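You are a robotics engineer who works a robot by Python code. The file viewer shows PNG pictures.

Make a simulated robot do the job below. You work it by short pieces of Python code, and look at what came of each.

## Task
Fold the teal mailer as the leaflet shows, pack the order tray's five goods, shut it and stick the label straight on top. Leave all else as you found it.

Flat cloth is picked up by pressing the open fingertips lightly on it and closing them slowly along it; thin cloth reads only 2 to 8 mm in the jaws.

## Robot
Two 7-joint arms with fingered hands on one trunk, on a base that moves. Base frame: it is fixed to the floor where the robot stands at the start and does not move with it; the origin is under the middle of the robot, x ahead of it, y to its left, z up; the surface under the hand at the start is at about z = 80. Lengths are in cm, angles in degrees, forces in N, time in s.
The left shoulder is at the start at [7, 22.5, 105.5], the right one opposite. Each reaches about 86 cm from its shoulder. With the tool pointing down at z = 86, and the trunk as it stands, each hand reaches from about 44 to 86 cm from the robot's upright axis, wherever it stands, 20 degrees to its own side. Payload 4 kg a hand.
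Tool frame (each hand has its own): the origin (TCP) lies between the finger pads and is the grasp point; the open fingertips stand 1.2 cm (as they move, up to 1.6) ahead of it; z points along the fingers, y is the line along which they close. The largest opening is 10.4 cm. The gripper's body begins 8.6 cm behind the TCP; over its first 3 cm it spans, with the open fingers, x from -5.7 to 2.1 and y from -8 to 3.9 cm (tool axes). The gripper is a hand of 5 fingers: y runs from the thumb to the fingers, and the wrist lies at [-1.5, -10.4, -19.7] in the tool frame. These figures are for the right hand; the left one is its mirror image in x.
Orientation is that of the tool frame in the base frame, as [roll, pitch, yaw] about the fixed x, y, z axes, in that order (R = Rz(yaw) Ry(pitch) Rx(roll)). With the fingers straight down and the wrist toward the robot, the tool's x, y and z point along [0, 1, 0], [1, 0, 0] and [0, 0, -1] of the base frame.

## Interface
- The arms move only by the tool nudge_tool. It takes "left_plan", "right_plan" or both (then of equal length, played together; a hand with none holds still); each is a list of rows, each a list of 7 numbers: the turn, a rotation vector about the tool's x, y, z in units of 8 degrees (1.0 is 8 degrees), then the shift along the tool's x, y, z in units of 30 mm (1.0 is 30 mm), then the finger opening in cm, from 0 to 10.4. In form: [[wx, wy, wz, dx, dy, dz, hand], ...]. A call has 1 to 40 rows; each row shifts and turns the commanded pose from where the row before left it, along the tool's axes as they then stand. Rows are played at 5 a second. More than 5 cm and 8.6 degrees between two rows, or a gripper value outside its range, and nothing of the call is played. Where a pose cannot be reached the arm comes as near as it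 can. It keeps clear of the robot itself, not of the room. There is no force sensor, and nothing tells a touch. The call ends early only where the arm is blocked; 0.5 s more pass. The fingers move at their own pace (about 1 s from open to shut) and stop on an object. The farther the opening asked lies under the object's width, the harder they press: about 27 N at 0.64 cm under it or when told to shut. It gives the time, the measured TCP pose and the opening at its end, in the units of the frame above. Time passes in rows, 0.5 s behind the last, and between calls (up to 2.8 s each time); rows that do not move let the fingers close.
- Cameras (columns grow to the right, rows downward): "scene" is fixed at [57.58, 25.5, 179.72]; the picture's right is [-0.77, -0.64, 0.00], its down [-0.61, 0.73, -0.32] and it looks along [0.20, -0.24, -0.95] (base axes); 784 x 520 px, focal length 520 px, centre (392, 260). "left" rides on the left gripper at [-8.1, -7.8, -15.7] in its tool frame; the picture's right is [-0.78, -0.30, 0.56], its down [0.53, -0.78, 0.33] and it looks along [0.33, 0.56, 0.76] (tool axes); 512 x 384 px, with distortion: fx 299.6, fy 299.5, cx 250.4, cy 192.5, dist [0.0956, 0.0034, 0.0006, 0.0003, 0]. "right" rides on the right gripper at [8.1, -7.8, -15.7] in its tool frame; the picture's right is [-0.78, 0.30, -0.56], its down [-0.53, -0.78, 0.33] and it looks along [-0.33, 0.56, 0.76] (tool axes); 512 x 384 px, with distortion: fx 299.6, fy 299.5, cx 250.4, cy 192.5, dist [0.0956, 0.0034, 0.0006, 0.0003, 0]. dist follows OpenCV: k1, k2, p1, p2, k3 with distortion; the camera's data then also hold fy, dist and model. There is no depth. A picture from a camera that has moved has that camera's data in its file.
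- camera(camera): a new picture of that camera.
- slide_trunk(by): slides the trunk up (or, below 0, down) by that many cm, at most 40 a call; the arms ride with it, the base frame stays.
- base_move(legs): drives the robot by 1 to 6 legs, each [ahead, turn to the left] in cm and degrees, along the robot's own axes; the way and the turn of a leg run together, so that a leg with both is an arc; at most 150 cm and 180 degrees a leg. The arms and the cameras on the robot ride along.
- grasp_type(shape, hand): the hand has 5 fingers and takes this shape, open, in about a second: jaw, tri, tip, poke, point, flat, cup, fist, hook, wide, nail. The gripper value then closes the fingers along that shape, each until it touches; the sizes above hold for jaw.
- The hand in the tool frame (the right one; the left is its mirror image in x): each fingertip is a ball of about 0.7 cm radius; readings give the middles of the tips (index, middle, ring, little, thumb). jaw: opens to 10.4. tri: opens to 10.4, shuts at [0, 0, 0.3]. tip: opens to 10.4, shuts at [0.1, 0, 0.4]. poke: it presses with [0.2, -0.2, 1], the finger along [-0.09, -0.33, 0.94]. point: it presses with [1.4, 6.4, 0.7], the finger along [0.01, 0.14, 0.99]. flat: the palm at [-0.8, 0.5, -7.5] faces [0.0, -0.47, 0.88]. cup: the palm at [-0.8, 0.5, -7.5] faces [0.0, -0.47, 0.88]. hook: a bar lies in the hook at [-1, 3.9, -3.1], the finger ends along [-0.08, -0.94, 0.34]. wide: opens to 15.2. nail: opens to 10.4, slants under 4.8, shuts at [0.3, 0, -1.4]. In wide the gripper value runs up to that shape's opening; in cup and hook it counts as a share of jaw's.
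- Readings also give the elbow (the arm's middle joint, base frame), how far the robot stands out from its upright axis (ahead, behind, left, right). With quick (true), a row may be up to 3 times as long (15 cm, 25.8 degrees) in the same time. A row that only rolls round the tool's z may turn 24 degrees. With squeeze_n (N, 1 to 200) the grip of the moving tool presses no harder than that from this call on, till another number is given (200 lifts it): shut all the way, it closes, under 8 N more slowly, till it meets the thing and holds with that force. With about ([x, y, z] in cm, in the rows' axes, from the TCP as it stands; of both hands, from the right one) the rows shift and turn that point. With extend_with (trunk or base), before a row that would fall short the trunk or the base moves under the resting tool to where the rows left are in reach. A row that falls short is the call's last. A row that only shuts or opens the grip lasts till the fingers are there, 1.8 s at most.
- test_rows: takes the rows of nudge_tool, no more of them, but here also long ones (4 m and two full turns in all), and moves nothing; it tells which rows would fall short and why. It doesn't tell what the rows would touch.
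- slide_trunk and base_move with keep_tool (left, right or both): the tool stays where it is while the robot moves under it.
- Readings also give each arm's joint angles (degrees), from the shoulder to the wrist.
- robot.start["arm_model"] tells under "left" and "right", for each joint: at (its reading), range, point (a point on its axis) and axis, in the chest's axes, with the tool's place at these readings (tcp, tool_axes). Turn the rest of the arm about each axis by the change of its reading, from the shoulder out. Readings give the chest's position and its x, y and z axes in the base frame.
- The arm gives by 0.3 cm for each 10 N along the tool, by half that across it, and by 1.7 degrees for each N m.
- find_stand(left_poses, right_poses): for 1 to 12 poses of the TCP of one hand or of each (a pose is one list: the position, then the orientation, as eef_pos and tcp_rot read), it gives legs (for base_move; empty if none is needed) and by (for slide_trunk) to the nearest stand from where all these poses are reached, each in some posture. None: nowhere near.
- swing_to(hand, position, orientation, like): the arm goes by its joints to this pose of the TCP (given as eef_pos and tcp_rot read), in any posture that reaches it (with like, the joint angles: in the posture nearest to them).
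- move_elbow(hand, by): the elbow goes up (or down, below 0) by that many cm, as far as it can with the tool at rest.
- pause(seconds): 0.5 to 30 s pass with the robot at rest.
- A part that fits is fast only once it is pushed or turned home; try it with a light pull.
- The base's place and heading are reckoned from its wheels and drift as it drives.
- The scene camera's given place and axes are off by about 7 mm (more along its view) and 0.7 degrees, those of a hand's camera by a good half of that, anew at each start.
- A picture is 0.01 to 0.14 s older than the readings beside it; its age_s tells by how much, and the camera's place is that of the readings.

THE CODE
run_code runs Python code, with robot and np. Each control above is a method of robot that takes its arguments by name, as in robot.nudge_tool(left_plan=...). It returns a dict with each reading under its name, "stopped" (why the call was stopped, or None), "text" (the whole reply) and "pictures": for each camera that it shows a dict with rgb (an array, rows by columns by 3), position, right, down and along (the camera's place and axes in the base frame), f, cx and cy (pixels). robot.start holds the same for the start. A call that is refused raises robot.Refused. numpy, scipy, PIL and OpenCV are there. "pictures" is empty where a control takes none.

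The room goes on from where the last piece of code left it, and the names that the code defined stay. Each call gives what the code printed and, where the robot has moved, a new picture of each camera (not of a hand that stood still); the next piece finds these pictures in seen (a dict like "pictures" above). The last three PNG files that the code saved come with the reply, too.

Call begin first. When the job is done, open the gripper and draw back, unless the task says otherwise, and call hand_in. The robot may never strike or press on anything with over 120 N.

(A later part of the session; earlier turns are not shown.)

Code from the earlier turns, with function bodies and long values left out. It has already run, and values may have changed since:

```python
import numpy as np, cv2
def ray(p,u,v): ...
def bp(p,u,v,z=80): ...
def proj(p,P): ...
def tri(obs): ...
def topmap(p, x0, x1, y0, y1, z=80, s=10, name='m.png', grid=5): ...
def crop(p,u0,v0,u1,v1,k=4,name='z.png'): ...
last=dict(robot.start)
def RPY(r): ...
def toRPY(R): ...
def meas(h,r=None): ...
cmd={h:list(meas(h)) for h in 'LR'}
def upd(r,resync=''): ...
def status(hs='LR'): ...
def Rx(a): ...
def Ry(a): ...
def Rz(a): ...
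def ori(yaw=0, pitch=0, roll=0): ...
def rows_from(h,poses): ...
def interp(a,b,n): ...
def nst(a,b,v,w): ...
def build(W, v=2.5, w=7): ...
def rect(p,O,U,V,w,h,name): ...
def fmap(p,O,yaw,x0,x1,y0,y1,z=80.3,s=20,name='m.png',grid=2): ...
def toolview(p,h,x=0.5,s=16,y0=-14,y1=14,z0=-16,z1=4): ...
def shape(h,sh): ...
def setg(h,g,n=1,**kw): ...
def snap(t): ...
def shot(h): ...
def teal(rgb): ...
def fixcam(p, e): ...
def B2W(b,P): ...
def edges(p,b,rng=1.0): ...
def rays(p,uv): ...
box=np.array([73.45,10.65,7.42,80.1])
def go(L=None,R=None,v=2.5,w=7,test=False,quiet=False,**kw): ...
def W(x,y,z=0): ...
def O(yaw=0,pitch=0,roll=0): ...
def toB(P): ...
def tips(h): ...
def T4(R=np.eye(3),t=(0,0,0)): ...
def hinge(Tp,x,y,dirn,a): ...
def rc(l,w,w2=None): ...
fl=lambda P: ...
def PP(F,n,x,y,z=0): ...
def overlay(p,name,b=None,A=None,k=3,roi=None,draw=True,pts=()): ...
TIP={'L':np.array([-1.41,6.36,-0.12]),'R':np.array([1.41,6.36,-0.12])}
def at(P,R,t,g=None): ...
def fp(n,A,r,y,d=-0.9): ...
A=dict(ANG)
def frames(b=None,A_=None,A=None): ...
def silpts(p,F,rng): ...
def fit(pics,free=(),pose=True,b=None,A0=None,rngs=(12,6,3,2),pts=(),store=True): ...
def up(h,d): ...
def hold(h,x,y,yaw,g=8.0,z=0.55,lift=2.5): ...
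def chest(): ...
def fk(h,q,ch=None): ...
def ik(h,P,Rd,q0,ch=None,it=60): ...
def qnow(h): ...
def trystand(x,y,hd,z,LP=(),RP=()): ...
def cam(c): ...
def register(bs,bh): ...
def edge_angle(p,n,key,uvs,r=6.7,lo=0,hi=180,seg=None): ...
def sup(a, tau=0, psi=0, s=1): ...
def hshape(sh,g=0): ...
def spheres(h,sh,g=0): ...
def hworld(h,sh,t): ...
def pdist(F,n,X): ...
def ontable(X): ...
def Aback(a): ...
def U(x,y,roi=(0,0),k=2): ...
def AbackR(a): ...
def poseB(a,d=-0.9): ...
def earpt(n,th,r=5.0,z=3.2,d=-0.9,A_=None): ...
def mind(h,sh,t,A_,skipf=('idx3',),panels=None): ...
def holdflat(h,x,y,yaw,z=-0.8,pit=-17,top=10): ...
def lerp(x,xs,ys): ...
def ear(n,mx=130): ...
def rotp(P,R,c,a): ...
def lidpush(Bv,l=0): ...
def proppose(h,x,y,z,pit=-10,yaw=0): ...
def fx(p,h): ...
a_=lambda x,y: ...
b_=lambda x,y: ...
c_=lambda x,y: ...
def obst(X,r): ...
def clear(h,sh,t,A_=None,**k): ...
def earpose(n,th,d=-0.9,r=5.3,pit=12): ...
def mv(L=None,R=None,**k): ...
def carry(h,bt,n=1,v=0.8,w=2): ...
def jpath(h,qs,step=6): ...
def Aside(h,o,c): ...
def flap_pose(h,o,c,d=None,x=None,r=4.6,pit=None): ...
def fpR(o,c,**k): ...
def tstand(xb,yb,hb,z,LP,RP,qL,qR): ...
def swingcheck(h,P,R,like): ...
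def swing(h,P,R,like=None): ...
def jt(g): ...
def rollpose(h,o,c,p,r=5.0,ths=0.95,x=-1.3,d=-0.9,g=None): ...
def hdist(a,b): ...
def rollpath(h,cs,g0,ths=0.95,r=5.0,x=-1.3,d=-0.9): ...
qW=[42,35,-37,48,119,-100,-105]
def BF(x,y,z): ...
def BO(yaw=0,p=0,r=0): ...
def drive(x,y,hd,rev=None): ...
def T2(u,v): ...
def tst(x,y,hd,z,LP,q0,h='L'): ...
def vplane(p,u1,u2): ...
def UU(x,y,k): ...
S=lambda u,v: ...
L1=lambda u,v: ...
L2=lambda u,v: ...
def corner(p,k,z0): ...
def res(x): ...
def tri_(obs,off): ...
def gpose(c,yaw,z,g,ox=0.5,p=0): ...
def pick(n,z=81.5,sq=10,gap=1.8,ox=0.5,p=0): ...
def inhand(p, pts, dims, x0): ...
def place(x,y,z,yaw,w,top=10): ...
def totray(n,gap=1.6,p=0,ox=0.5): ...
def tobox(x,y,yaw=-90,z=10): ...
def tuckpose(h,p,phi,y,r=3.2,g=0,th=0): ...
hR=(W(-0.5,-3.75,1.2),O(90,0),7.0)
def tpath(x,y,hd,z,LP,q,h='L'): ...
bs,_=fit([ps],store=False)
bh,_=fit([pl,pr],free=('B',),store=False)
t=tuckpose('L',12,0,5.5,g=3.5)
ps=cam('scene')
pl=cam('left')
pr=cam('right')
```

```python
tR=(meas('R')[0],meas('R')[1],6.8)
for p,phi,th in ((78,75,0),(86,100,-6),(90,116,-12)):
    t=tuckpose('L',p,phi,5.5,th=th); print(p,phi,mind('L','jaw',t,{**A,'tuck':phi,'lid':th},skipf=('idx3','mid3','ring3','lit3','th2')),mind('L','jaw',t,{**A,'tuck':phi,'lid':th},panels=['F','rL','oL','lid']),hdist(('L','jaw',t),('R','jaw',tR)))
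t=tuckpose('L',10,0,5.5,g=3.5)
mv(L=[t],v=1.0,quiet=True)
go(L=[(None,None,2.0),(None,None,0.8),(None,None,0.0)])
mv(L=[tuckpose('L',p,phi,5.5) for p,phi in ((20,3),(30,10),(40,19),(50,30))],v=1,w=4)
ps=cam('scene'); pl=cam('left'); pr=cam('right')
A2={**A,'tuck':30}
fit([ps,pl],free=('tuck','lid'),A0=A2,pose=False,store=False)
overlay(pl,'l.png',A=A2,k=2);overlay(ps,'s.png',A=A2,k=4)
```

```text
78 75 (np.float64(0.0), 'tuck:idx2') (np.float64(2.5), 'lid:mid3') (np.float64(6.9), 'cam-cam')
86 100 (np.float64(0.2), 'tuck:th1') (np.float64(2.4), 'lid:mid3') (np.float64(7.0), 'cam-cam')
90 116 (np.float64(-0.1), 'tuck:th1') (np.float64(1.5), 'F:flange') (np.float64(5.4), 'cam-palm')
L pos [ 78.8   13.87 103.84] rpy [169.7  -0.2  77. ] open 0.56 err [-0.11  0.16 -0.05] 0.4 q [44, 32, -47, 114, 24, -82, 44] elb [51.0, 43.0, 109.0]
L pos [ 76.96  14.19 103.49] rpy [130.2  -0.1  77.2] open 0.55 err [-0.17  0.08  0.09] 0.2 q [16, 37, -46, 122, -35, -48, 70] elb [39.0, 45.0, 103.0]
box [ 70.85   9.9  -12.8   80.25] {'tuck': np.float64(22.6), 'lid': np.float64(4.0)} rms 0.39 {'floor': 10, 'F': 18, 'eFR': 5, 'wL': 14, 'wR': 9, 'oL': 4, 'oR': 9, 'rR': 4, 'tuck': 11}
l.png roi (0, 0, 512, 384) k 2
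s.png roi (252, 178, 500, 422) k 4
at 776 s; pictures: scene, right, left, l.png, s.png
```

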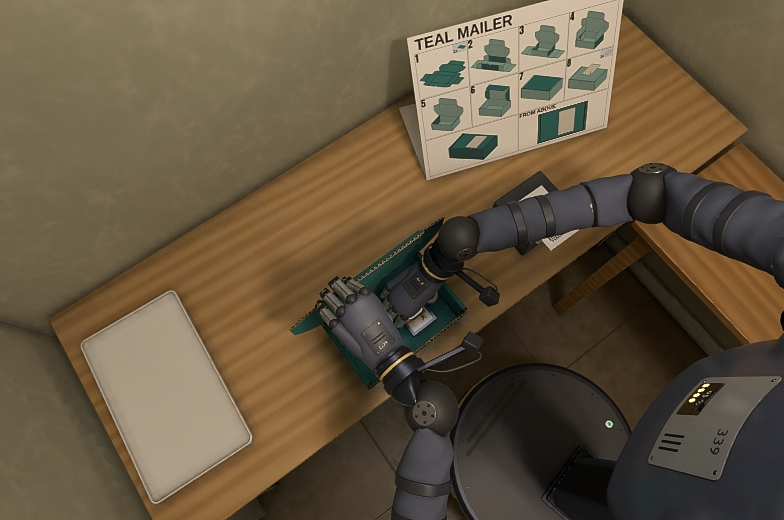

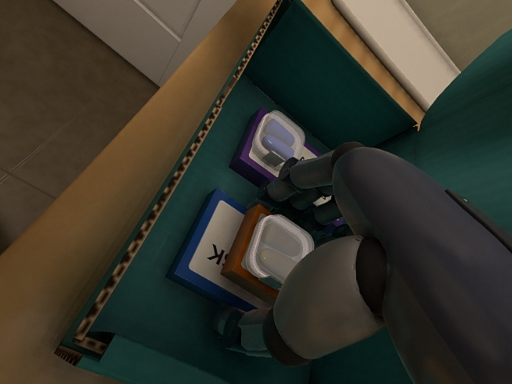

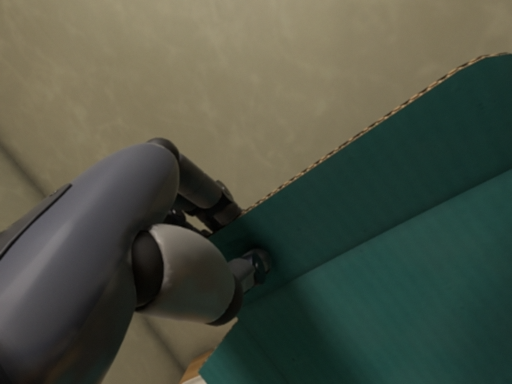

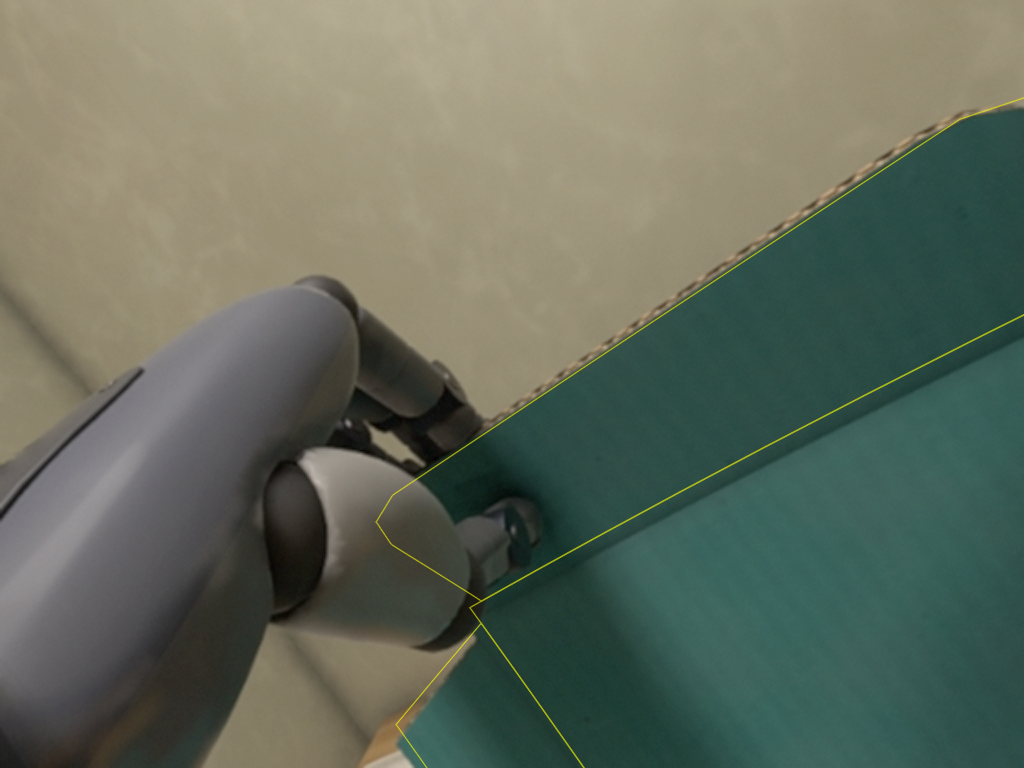

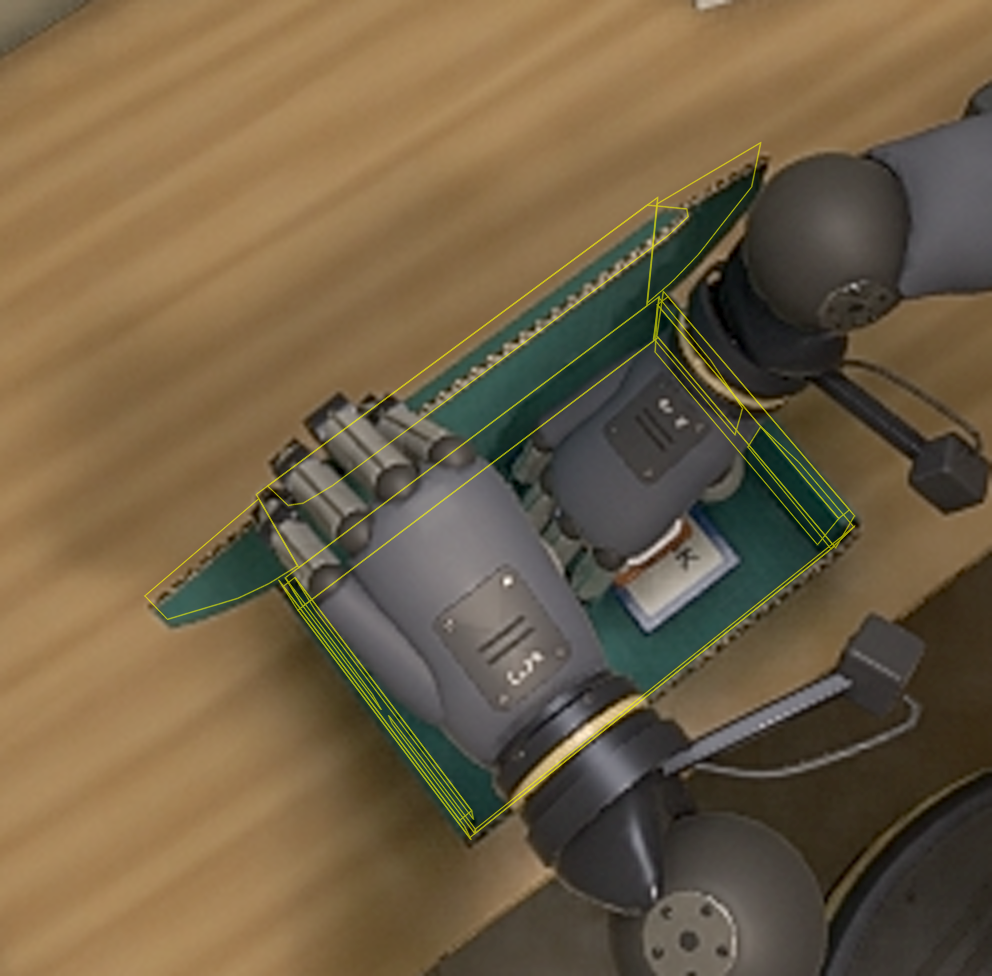

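```python
mv(L=[tuckpose('L',p,phi,5.5) for p,phi in ((57,40),(64,51),(70,62),(76,73),(80,83))],v=1,w=4)
ps=cam('scene'); pl=cam('left'); pr=cam('right')
A2={**A,'tuck':78,'lid':2}
_,A2=fit([ps,pl],free=('tuck','lid'),A0=A2,pose=False,store=False)
overlay(pl,'l.png',A=A2,k=2);overlay(ps,'s.png',A=A2,k=4)
```

```text
L pos [ 75.27  14.57 101.17] rpy [99.3 -0.3 77.4] open 0.41 err [-0.16  0.07  0.25] 0.8 q [5, 31, -46, 102, -112, -49, 130] elb [34.0, 43.0, 100.0]
box [ 70.85   9.9  -12.8   80.25] {'tuck': np.float64(-32.9), 'lid': np.float64(3.2)} rms 0.45 {'floor': 11, 'F': 21, 'eFL': 3, 'eFR': 5, 'wL': 15, 'wR': 10, 'oL': 4, 'oR': 8, 'rR': 4, 'tuck': 13}
l.png roi (0, 0, 512, 384) k 2
s.png roi (255, 174, 500, 422) k 4
at 778 s; pictures: scene, left, l.png, s.png
```

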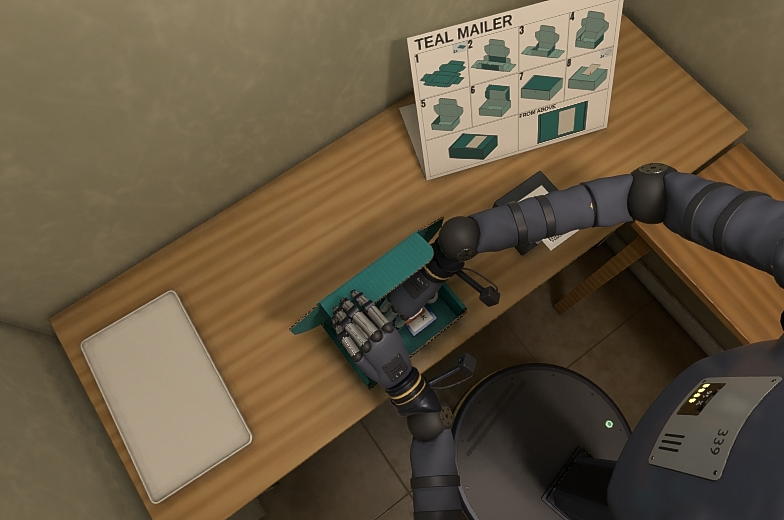

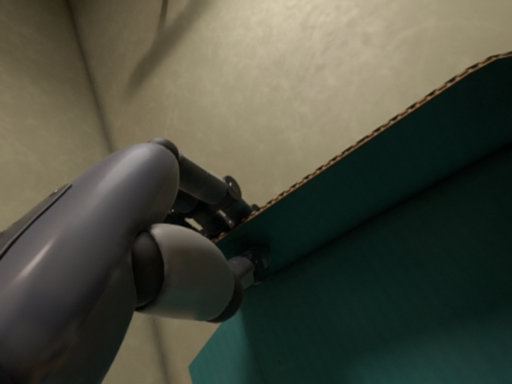

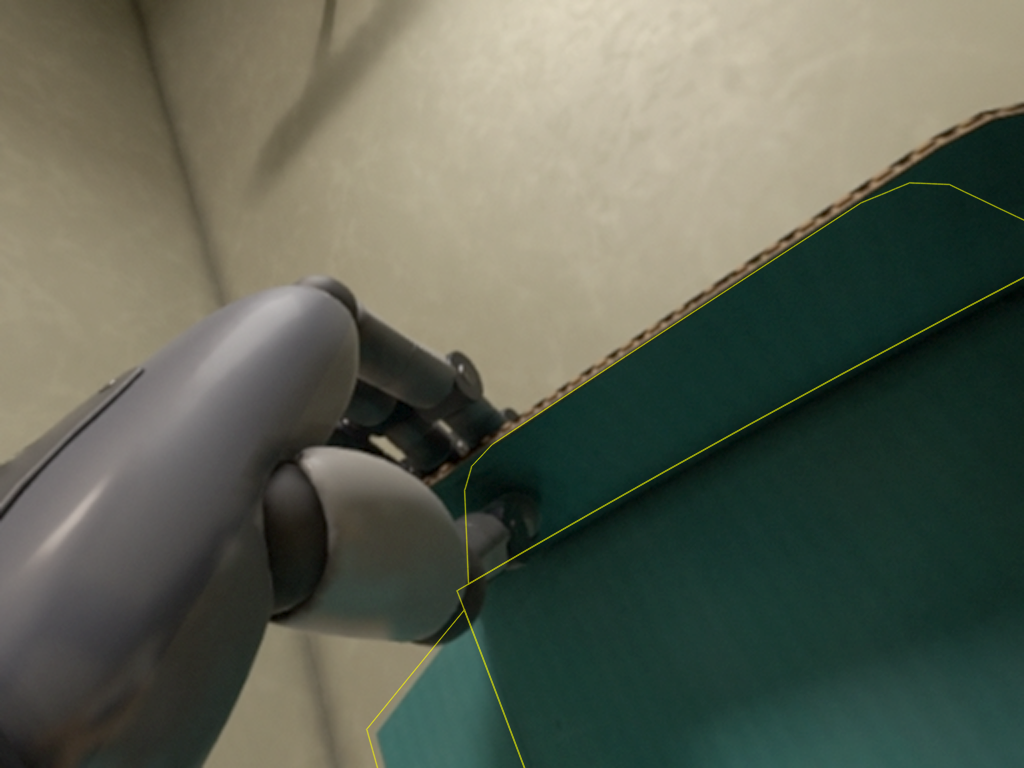

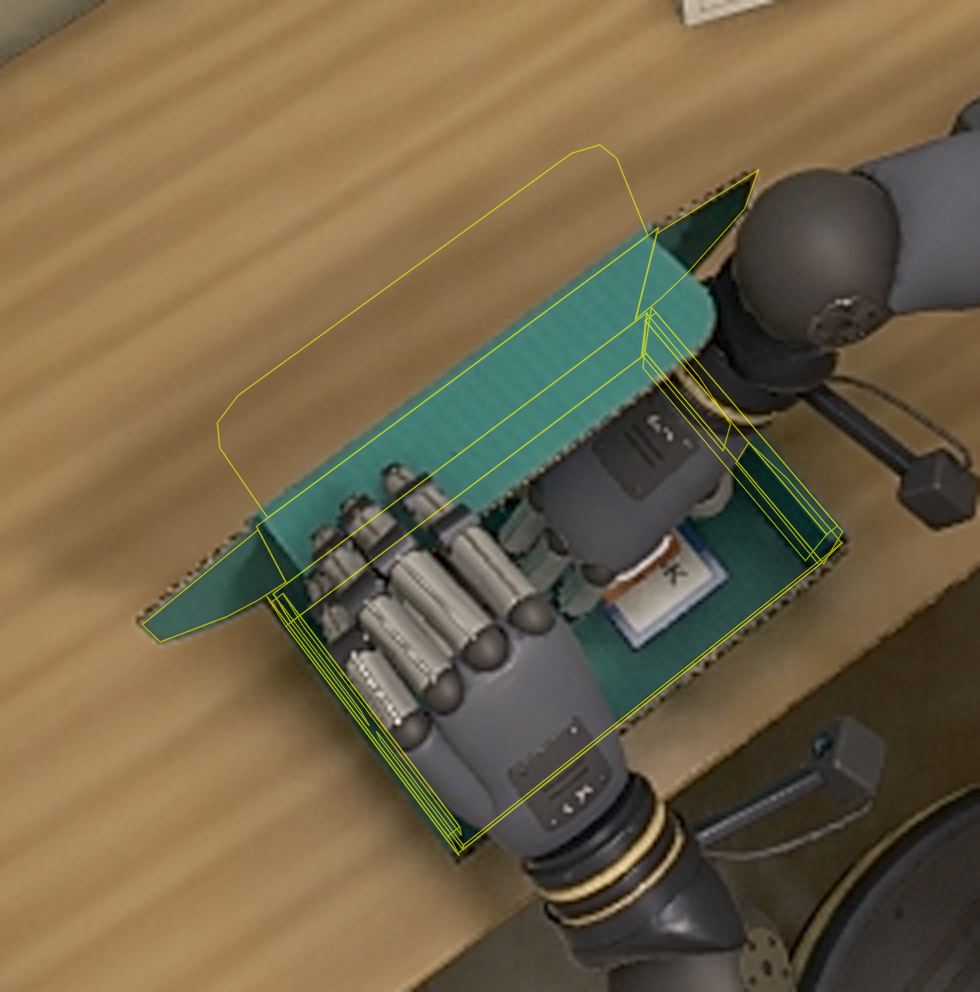

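```python
def fit1(pics,key,vals,A0,panel):
    best=None
    import io,contextlib
    for v in vals:
        with contextlib.redirect_stdout(io.StringIO()): b_,A_=fit(pics,free=key,A0={**A0,key[0]:v},pose=False,store=False,rngs=(3,2))
        print(v,{k:round(A_[k],1) for k in key})
    return A_
A2=fit1([ps,pl],('tuck','lid'),(62,68,74),{**A,'lid':3},'tuck')
overlay(ps,'s.png',A=A2,k=4)
tR=(meas('R')[0],meas('R')[1],6.8)
for phi,th in ((70,3),(90,0),(100,-5),(115,-8),(115,-12),(115,-16)):
    print(phi,th,mind('R','jaw',tR,{**A,'tuck':phi,'lid':th},skipf=(),panels=['tuck','lid','wR']))
```

```text
62 {'tuck': np.float64(64.3), 'lid': np.float64(2.8)}
68 {'tuck': np.float64(60.6), 'lid': np.float64(2.8)}
74 {'tuck': np.float64(72.6), 'lid': np.float64(2.8)}
s.png roi (254, 180, 500, 422) k 4
70 3 (np.float64(0.5), 'tuck:wrist')
90 0 (np.float64(-0.2), 'tuck:flange')
100 -5 (np.float64(-0.1), 'tuck:flange')
115 -8 (np.float64(-0.1), 'tuck:flange')
115 -12 (np.float64(0.6), 'tuck:flange')
115 -16 (np.float64(1.3), 'tuck:flange')
at 778 s; pictures: s.png
```

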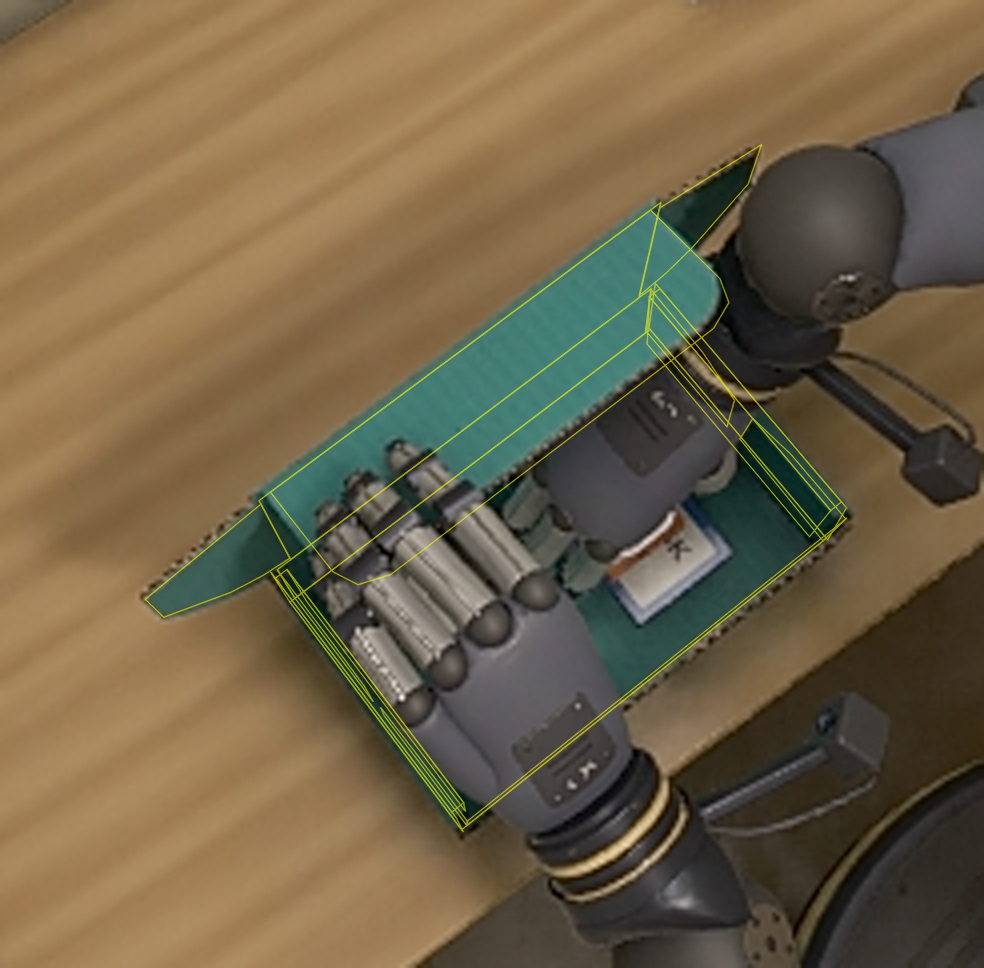

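```python
def pin_in(A_):
    c,R=meas('L'); P=c+R@[0,0,0.35]; T=frames(A=A_)['tuck']; return (P-T[:3,3])@T[:3,:3]
print(pin_in({**A,'tuck':65,'lid':2.8}))
q=pin_in({**A,'tuck':65,'lid':2.8})
def tp2(p,phi,th,dz=-0.25): 
    t=at(fp('tuck',{**A,'tuck':phi,'lid':th},q[0],5.5,q[2]),O(0,p),[0,0,0.35],0); return (t[0]+[0,0,dz],t[1],0)
mv(L=[tp2(81,72,-2),tp2(83,82,-7),tp2(85,92,-11),tp2(87,102,-13)],v=0.8,w=4)
ps=cam('scene'); pl=cam('left'); pr=cam('right')
A2={**A,'tuck':100,'lid':-12}
overlay(ps,'s.png',A=A2,k=4); overlay(pl,'l.png',A=A2,k=2); overlay(pr,'r.png',A=A2,k=2)
```

```text
[2.77 5.53 0.31]
L pos [78.71 13.98 99.91] rpy [92.4 -0.3 77.5] open 0.31 err [-0.03  0.23  0.4 ] 0.7 q [13, 26, -50, 87, -120, -57, 141] elb [38.0, 40.0, 99.0]
s.png roi (245, 169, 500, 422) k 4
l.png roi (0, 0, 512, 384) k 2
r.png roi (0, 0, 512, 384) k 2
at 780 s; pictures: scene, left, s.png, l.png, r.png
```

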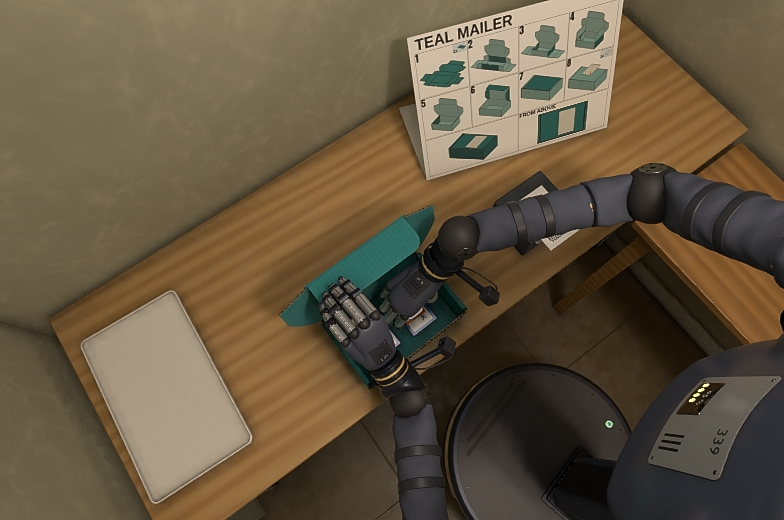

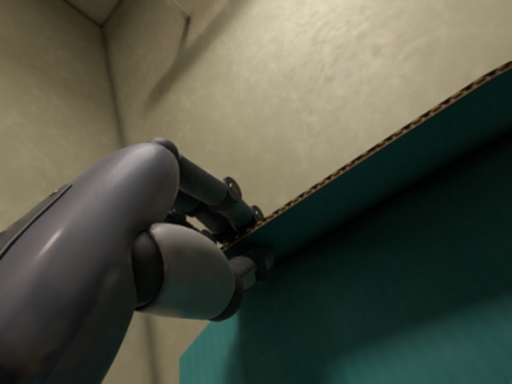

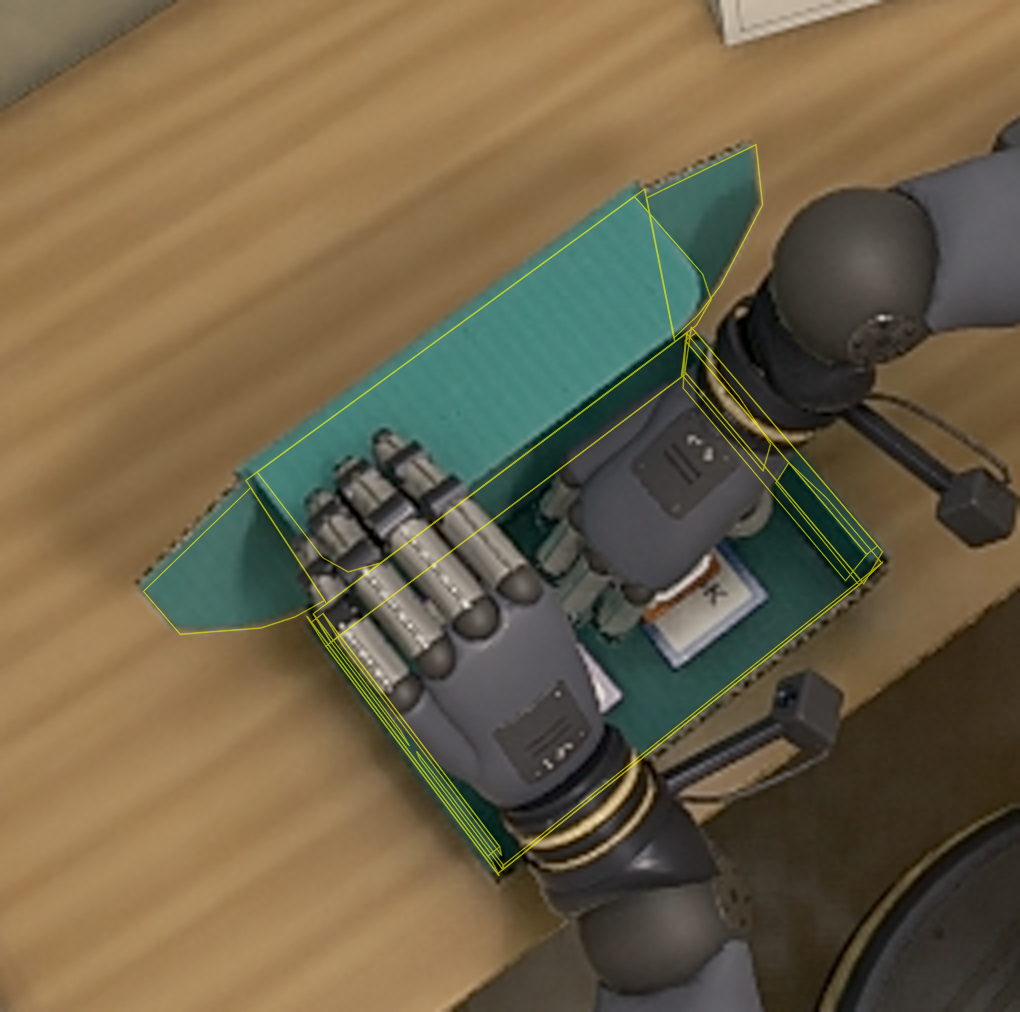

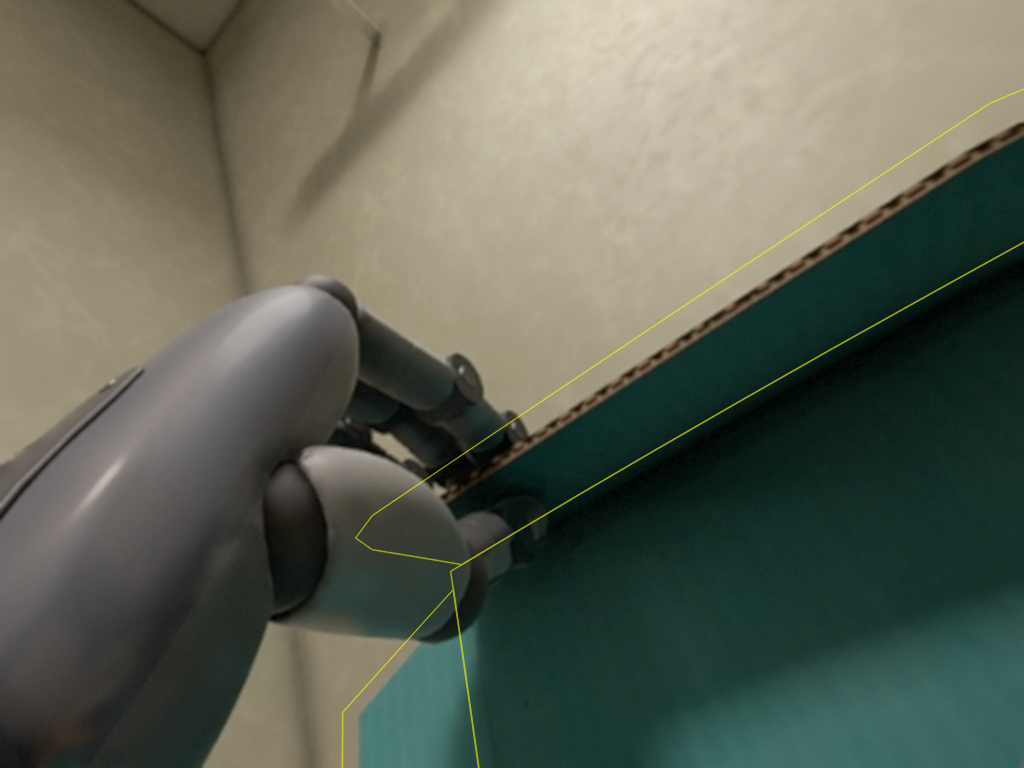

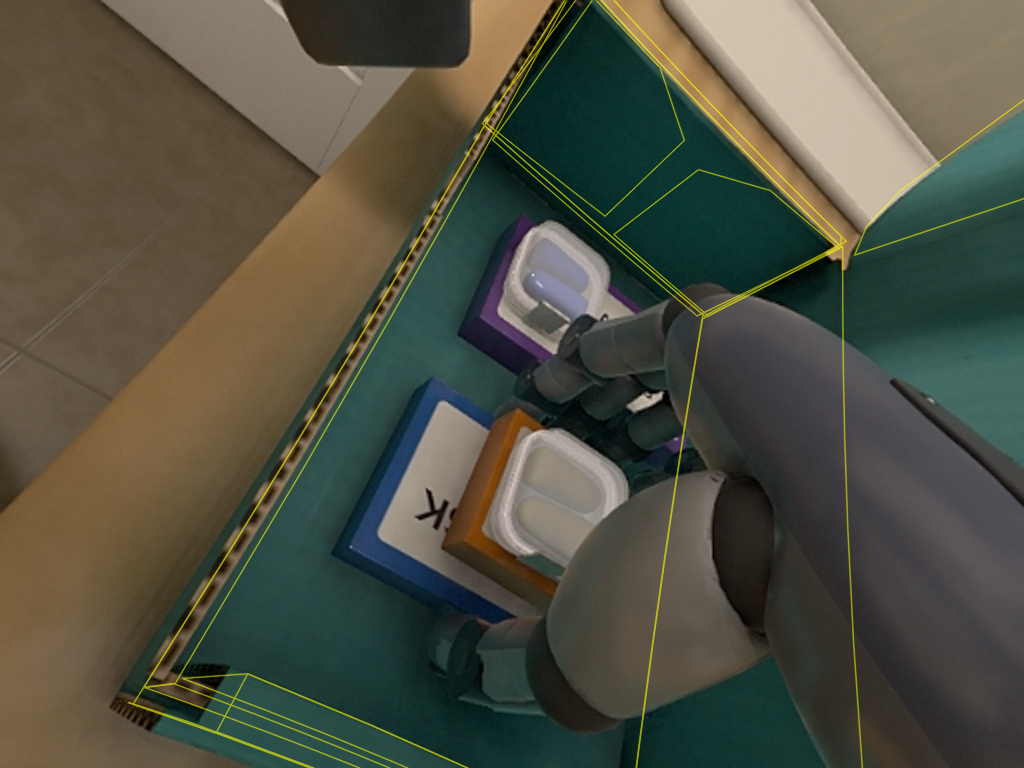

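```python
mv(L=[tp2(88,109,-13),tp2(89,116,-13)],v=0.8,w=4)
pl=cam('left'); overlay(pl,'l2.png',A={**A,'tuck':116,'lid':-13},k=2)
mv(L=[tp2(87,102,-11,0),tp2(84,90,-7,0),tp2(82,80,-3,0.1),tp2(80,75,0,0.2)],v=0.8,w=4)
go(L=[(None,None,1.0),(None,None,2.0),(None,None,3.0),(None,None,3.6)])
mv(L=[(cmd['L'][0]+Rz(box[2])@[-6,0,1],None,None),(cmd['L'][0]+Rz(box[2])@[-9,10,3],O(-15,65),None)],v=1.5)
ps=cam('scene'); pl=cam('left'); pr=cam('right')
A2=fit1([ps,pl],('tuck','lid'),(66,72,78),{**A,'lid':-1},'tuck')
overlay(ps,'s.png',A=A2,k=4); overlay(pl,'l.png',A=A2,k=2)
```

```text
L pos [78.84 13.9  99.31] rpy [90.1 -0.3 77.5] open 0.31 err [-0.04  0.18  0.47] 1.0 q [14, 25, -52, 83, -123, -61, 144] elb [39.0, 39.0, 99.0]
l2.png roi (0, 0, 512, 384) k 2
L pos [ 75.95  14.61 100.85] rpy [99.7 -0.1 77.5] open 0.31 err [ 0.12  0.2  -0.19] 0.4 q [6, 31, -46, 101, -111, -48, 130] elb [35.0, 42.0, 100.0]
L pos [ 75.92  14.56 100.89] rpy [99.7  0.1 77.4] open 3.21 err [ 0.09  0.15 -0.15] 0.4 q [6, 31, -46, 101, -111, -49, 130] elb [35.0, 43.0, 100.0]
L pos [ 69.11  26.34 104.07] rpy [114.6  -0.1  62.3] open 3.21 err [-0.16  0.19  0.03] 0.4 q [-8, 71, -37, 122, -102, -41, 150] elb [31.0, 58.0, 116.0]
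66 {'tuck': np.float64(66.0), 'lid': np.float64(-7.8)}
72 {'tuck': np.float64(82.1), 'lid': np.float64(-7.6)}
78 {'tuck': np.float64(82.1), 'lid': np.float64(-7.6)}
s.png roi (248, 172, 500, 422) k 4
l.png roi (0, 0, 512, 384) k 2
at 797 s; pictures: scene, left, l2.png, s.png, l.png
```

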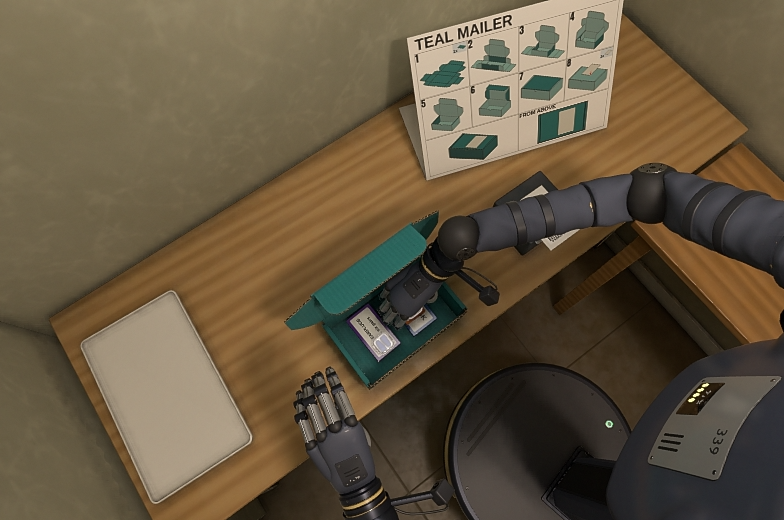

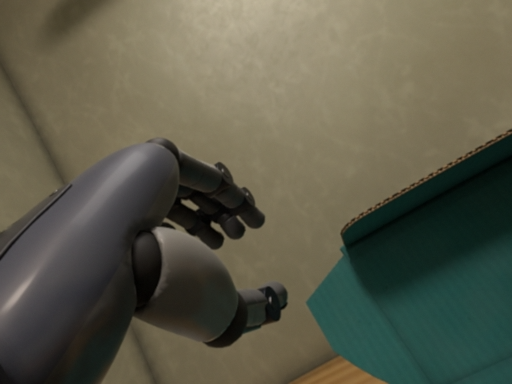

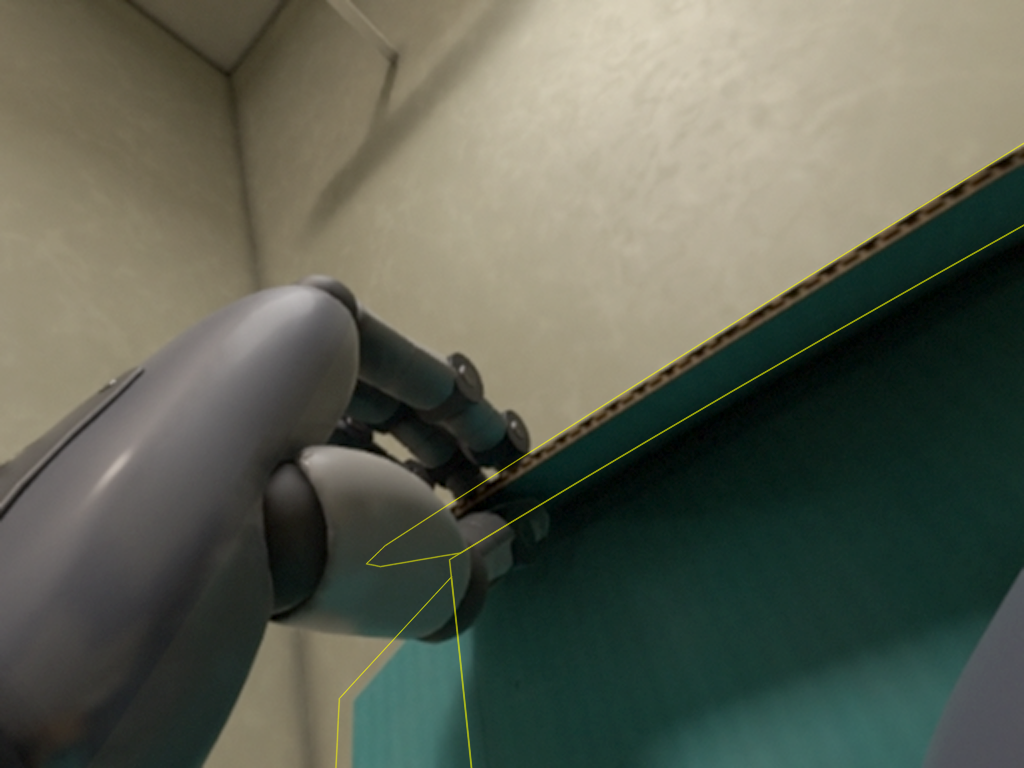

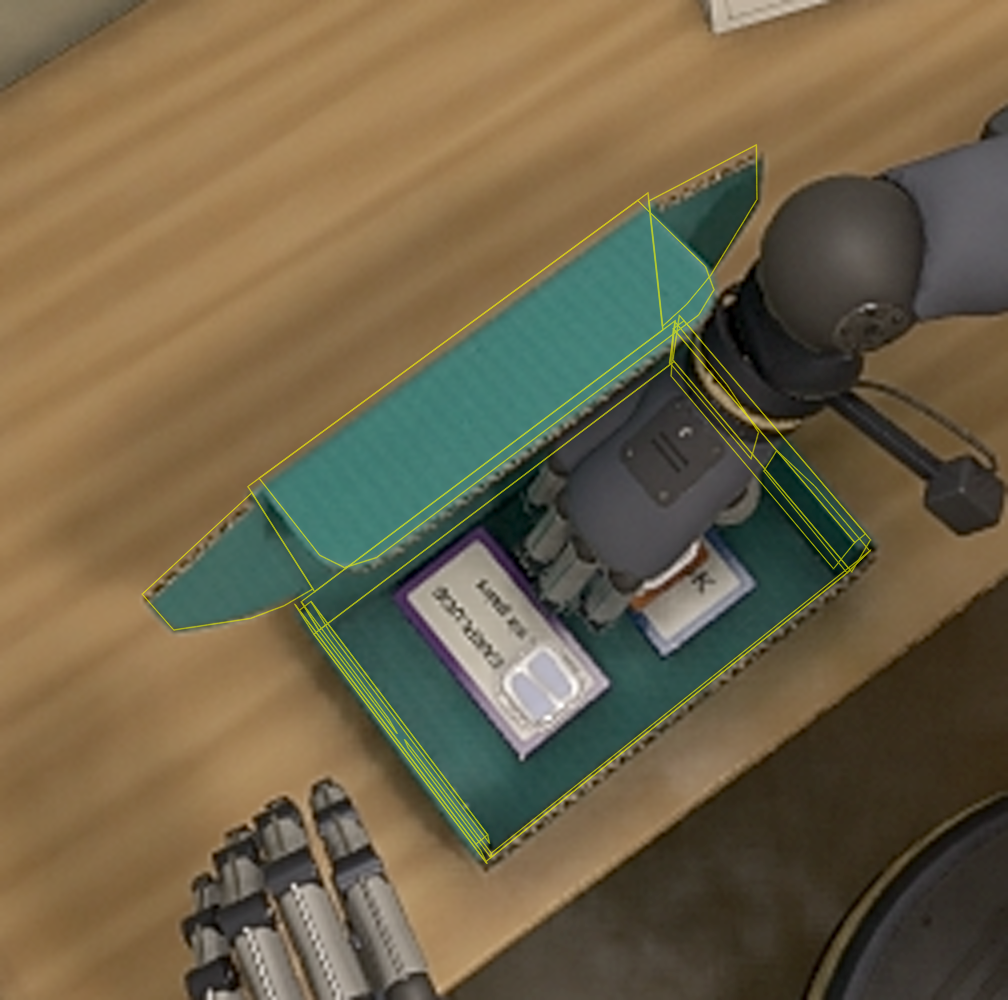

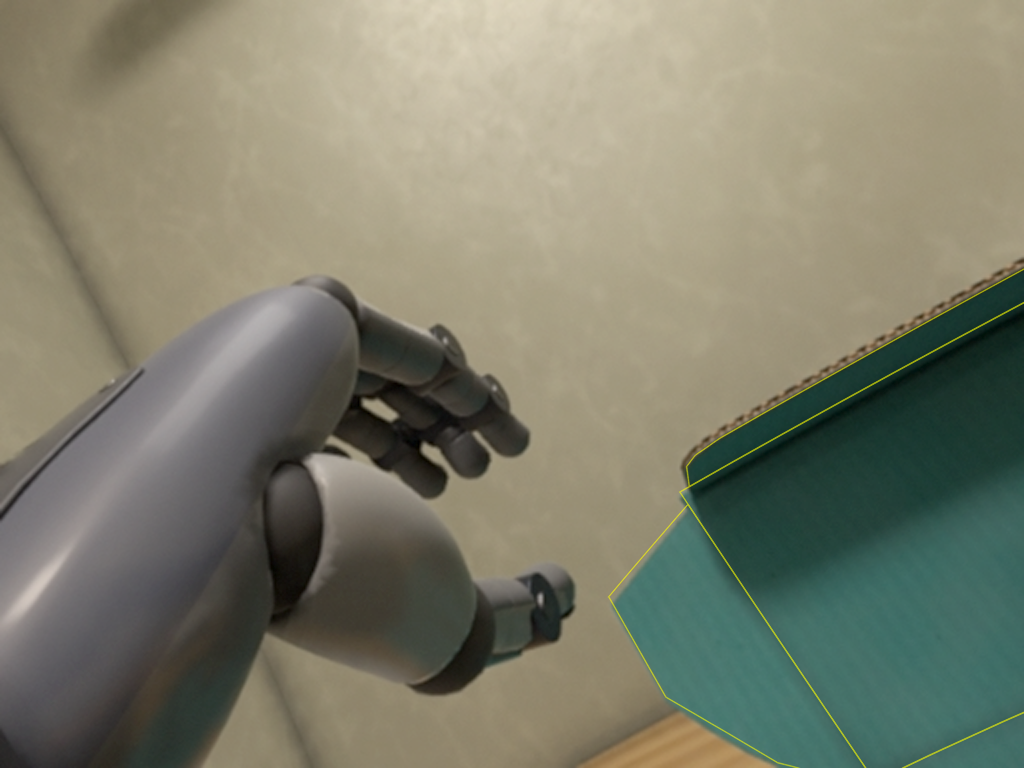

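```python
A.update(tuck=78,lid=-4,wL=0,wR=0)
def wingpose(h,phi,th,r=4.3,hz=7.0,pit=38,hd=90,d=-0.9):
    s_=1 if h=='L' else -1
    P=fp('w'+h,{**A,'w'+h:phi,'lid':th},r,-s_*hz,d)
    return at(P,O(-s_*hd,pit),TIP[h])
tR=(meas('R')[0],meas('R')[1],6.8)
for phi,th in ((0,-4),(10,6),(30,10),(60,6),(90,0),(115,-6),(140,-10)):
    out=[]
    for pit,hd in ((38,90),(38,80),(30,90),(50,85)):
        t=wingpose('L',phi,th,pit=pit,hd=hd); out.append('%s %s'%mind('L','point',t,{**A,'wL':phi,'lid':th}))
    print(phi,out,toB(t[0]+t[1]@TIP['L']),mind('R','jaw',tR,{**A,'wL':phi,'lid':th},skipf=(),panels=['tuck','lid','wR','wL']))
LP=[wingpose('L',phi,th) for phi,th in ((-25,-4),(60,6),(140,-10))]
for st in ((21.5,5,-2.5,128.5),(30.5,5.5,6,126.5),(33,6,8,126.5)):
    tpath(*st,LP,qW); tpath(*st,[hR],[42,20,-68,81,64,-52,-32],'R')
```

```text
0 ['-0.2 wL:idx2', '-0.4 wL:idx2', '-0.2 wL:idx2', '-0.3 wL:idx2'] [ 8.31 14.5  13.61] (np.float64(1.0), 'tuck:wrist')
10 ['0.2 wL:idx2', '0.0 wL:idx2', '0.2 wL:idx2', '0.1 wL:idx2'] [ 6.33 14.59 13.68] (np.float64(-0.3), 'tuck:flange')
30 ['0.7 wL:idx2', '0.5 wL:idx2', '0.6 wL:idx2', '0.7 wL:idx2'] [ 4.35 14.37 13.37] (np.float64(-0.6), 'tuck:flange')
60 ['1.0 wL:idx2', '0.9 wL:idx2', '0.8 wL:idx2', '1.1 wL:idx2'] [ 2.93 13.13 13.34] (np.float64(-0.3), 'tuck:flange')
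90 ['1.1 wL:idx2', '1.0 wL:idx2', '0.9 wL:idx2', '1.3 wL:idx2'] [ 2.62 11.1  13.72] (np.float64(0.4), 'tuck:flange')
115 ['1.0 wL:idx2', '1.1 wL:idx2', '0.8 wL:idx2', '1.3 wL:idx2'] [ 3.4   9.2  14.13] (np.float64(1.2), 'tuck:wrist')
140 ['0.8 wL:idx2', '1.0 wL:idx2', '0.7 wL:idx2', '1.0 wL:idx2'] [ 4.74  7.48 14.2 ] (np.float64(1.7), 'tuck:wrist')
L stand 21.5 5 -2.5 128.5
  err 5.0 [  61   18  -10    8   83  -99 -121] elb(base) [ 35.  32. 115.] wr [ 62.  42. 102.]
  err 1.2 [  55   20   -9   12   84 -108 -120] elb(base) [ 34.  34. 112.] wr [ 60.  43. 100.]
  err 0.2 [  59   15  -10    7   83 -105 -120] elb(base) [ 35.  30. 114.] wr [ 62.  38. 100.]
R stand 21.5 5 -2.5 128.5
  err 0.0 [ 41  19 -68  82  63 -52 -30] elb(base) [ 29. -32. 105.] wr [ 47.  -7. 101.]
L stand 30.5 5.5 6 126.5
  err 0.9 [  61   13  -43   11  112 -105 -118] elb(base) [ 36.  29. 112.] wr [ 64.  33. 100.]
  err 0.0 [  42   28  -37   50  117  -99 -103] elb(base) [ 28.  37. 106.] wr [58. 35. 99.]
  err 0.0 [ 41  24 -38  56 116 -93 -97] elb(base) [ 28.  35. 105.] wr [ 58.  29. 100.]
R stand 30.5 5.5 6 126.5
  err 0.0 [ 31  37 -68 110  47 -52  -8] elb(base) [ 22. -41. 103.] wr [ 37. -13. 101.]
L stand 33 6 8 126.5
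  err 0.0 [  57   14  -43   19  114 -104 -114] elb(base) [ 35.  29. 110.] wr [64. 30. 99.]
  err 0.0 [  39   28  -38   57  117  -97 -100] elb(base) [ 27.  37. 105.] wr [57. 32. 99.]
  err 0.0 [ 38  25 -39  63 115 -91 -95] elb(base) [ 27.  35. 104.] wr [ 57.  27. 100.]
R stand 33 6 8 126.5
  err 0.0 [ 28  41 -67 116  42 -51  -3] elb(base) [ 20. -43. 104.] wr [ 34. -15. 101.]
at 797 s; pictures: none, as the robot has not moved
```

```python
mv(R=[up('R',1.1)],v=0.6,quiet=True)
mv(L=(np.array([70,32,104.]),O(-35,45),None),v=2.5,w=6)
r=upd(robot.base_move(legs=[[12.5,10]],keep_tool='right'),'LR'); print(last['robot x, y, heading'],last['chest position']); status()
shape('L','point')
ps=cam('scene'); pl=cam('left'); pr=cam('right')
t=wingpose('L',-25,-4,pit=32,r=5.0)
go(L=[(t[0]+Rz(box[2])@[-12,9,6],O(-75,35),None),(t[0]+Rz(box[2])@[-2,6,2],t[1],None),t],test=True)
```

```text
left hand would fall short: row 3, 4, 5 (row 3: joint 7 at its end (1 is at the shoulder); short by 0.5 cm and 2.0 degrees; another posture of the arm reaches the last pose; with extend_with the robot looks for a place from which the rows are in reach)
left fingertips at the last pose, as now bent (base frame): [[70.9, 30.1, 105.3], [72.2, 31.2, 105.5], [73.2, 32.5, 105.7], [73.7, 34.1, 106.8], [68.8, 33.2, 101.9]]

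Traceback (most recent call last):
  File "code171", line 2, in <module>
    mv(L=(np.array([70,32,104.]),O(-35,45),None),v=2.5,w=6)
    ~~^^^^^^^^^^^^^^^^^^^^^^^^^^^^^^^^^^^^^^^^^^^^^^^^^^^^^
  File "code72", line 6, in mv
    if not ok: print(f.getvalue()); raise RuntimeError('not in reach')
                                    ^^^^^^^^^^^^^^^^^^^^^^^^^^^^^^^^^^
RuntimeError: not in reach
at 798 s; pictures: scene, right
```

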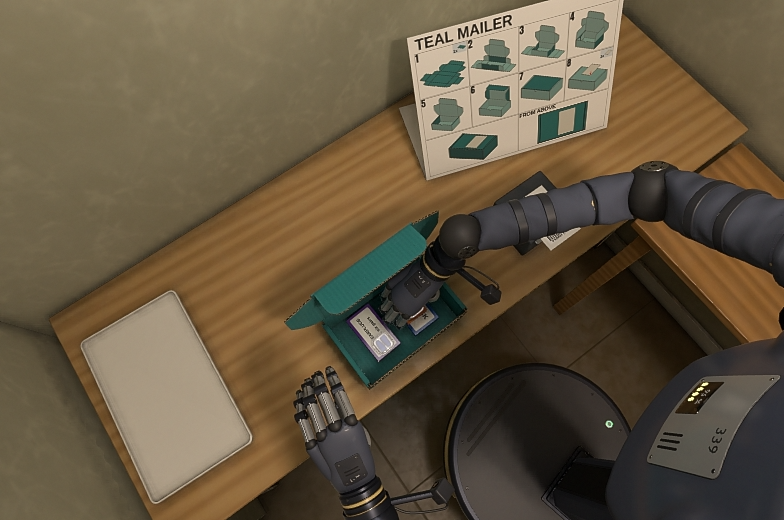

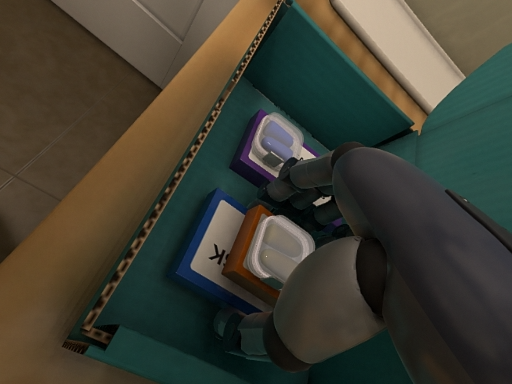

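```python
mv(L=[(np.array([70,28,104.]),O(0,50),None),(np.array([70,30,102.]),O(0,5),None),(np.array([70,32,102.]),O(-55,10),None)],v=2.5,w=6)
```

```text
L pos [ 69.84  31.97 101.89] rpy [169.8  -0.2  22.4] open 3.22 err [-0.16 -0.03 -0.11] 0.3 q [34, 74, -41, 106, 111, -54, -52] elb [38.0, 58.0, 121.0]
at 803 s; pictures: scene, left
```

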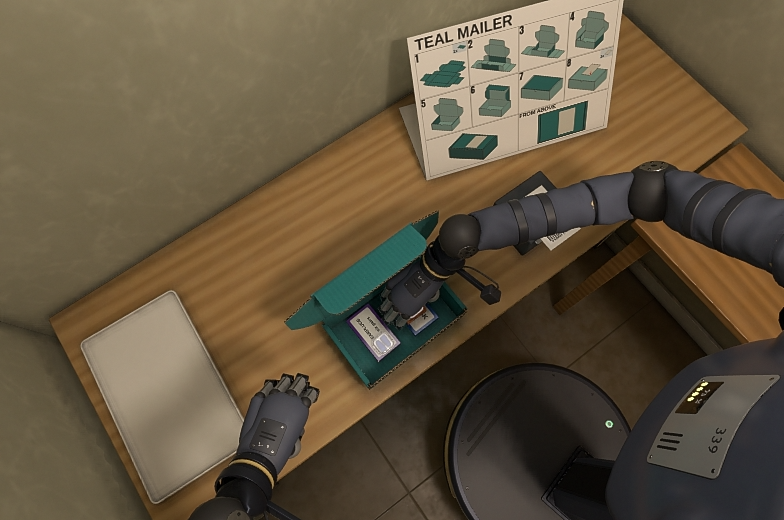

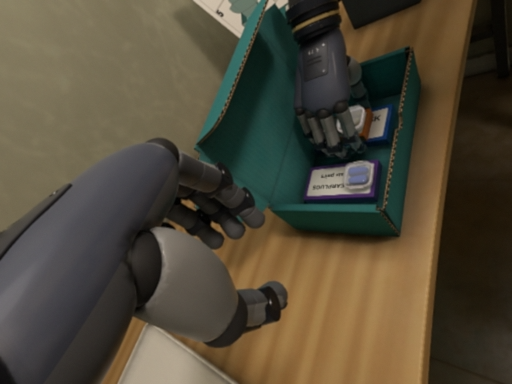

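```python
r=upd(robot.base_move(legs=[[12.5,10]],keep_tool='right'),'LR'); print(last['robot x, y, heading'],last['chest position']); status()
shape('L','point')
ps=cam('scene'); pl=cam('left'); pr=cam('right')
bs,_=fit([ps],store=False); bh,_=fit([pl,pr],store=False); overlay(pl,'l.png',A=A,k=2); overlay(pr,'r.png',A=A,k=2)
t=wingpose('L',-25,-4,pit=32,r=5.0)
go(L=[(t[0]+Rz(box[2])@[-2,7,3],t[1],None),t],test=True)
```

```text
[34.2, 5.37, 7.8] [34.29, 5.62, 128.43]
L pos [ 77.4   40.76 101.97] rpy [169.9  -0.1  32.6] open 3.22 err [0. 0. 0.] 0.0 q [34, 74, -40, 106, 111, -54, -51] elb [41.0, 61.0, 121.0]
R pos [69.81  6.25 81.85] rpy [180.   -0.1 167.5] open 5.49 err [0. 0. 0.] 0.0 q [24, 40, -66, 114, 41, -50, -6] elb [59.0, -34.0, 104.0]
box [ 71.08  10.15 -13.33  80.25] {} rms 0.47 {'floor': 19, 'F': 13, 'eFR': 5, 'wL': 12, 'wR': 12, 'oL': 27, 'rL': 11, 'oR': 2}
box [ 71.25  10.26 -12.6   80.25] {} rms 0.43 {'floor': 29, 'lid': 2, 'tuck': 1, 'wL': 18, 'oL': 18, 'F': 22, 'eFL': 5, 'oR': 1}
l.png roi (0, 0, 512, 384) k 2
r.png roi (0, 0, 512, 384) k 2
every row is in reach
at 808 s; pictures: scene, right, left, l.png, r.png
```

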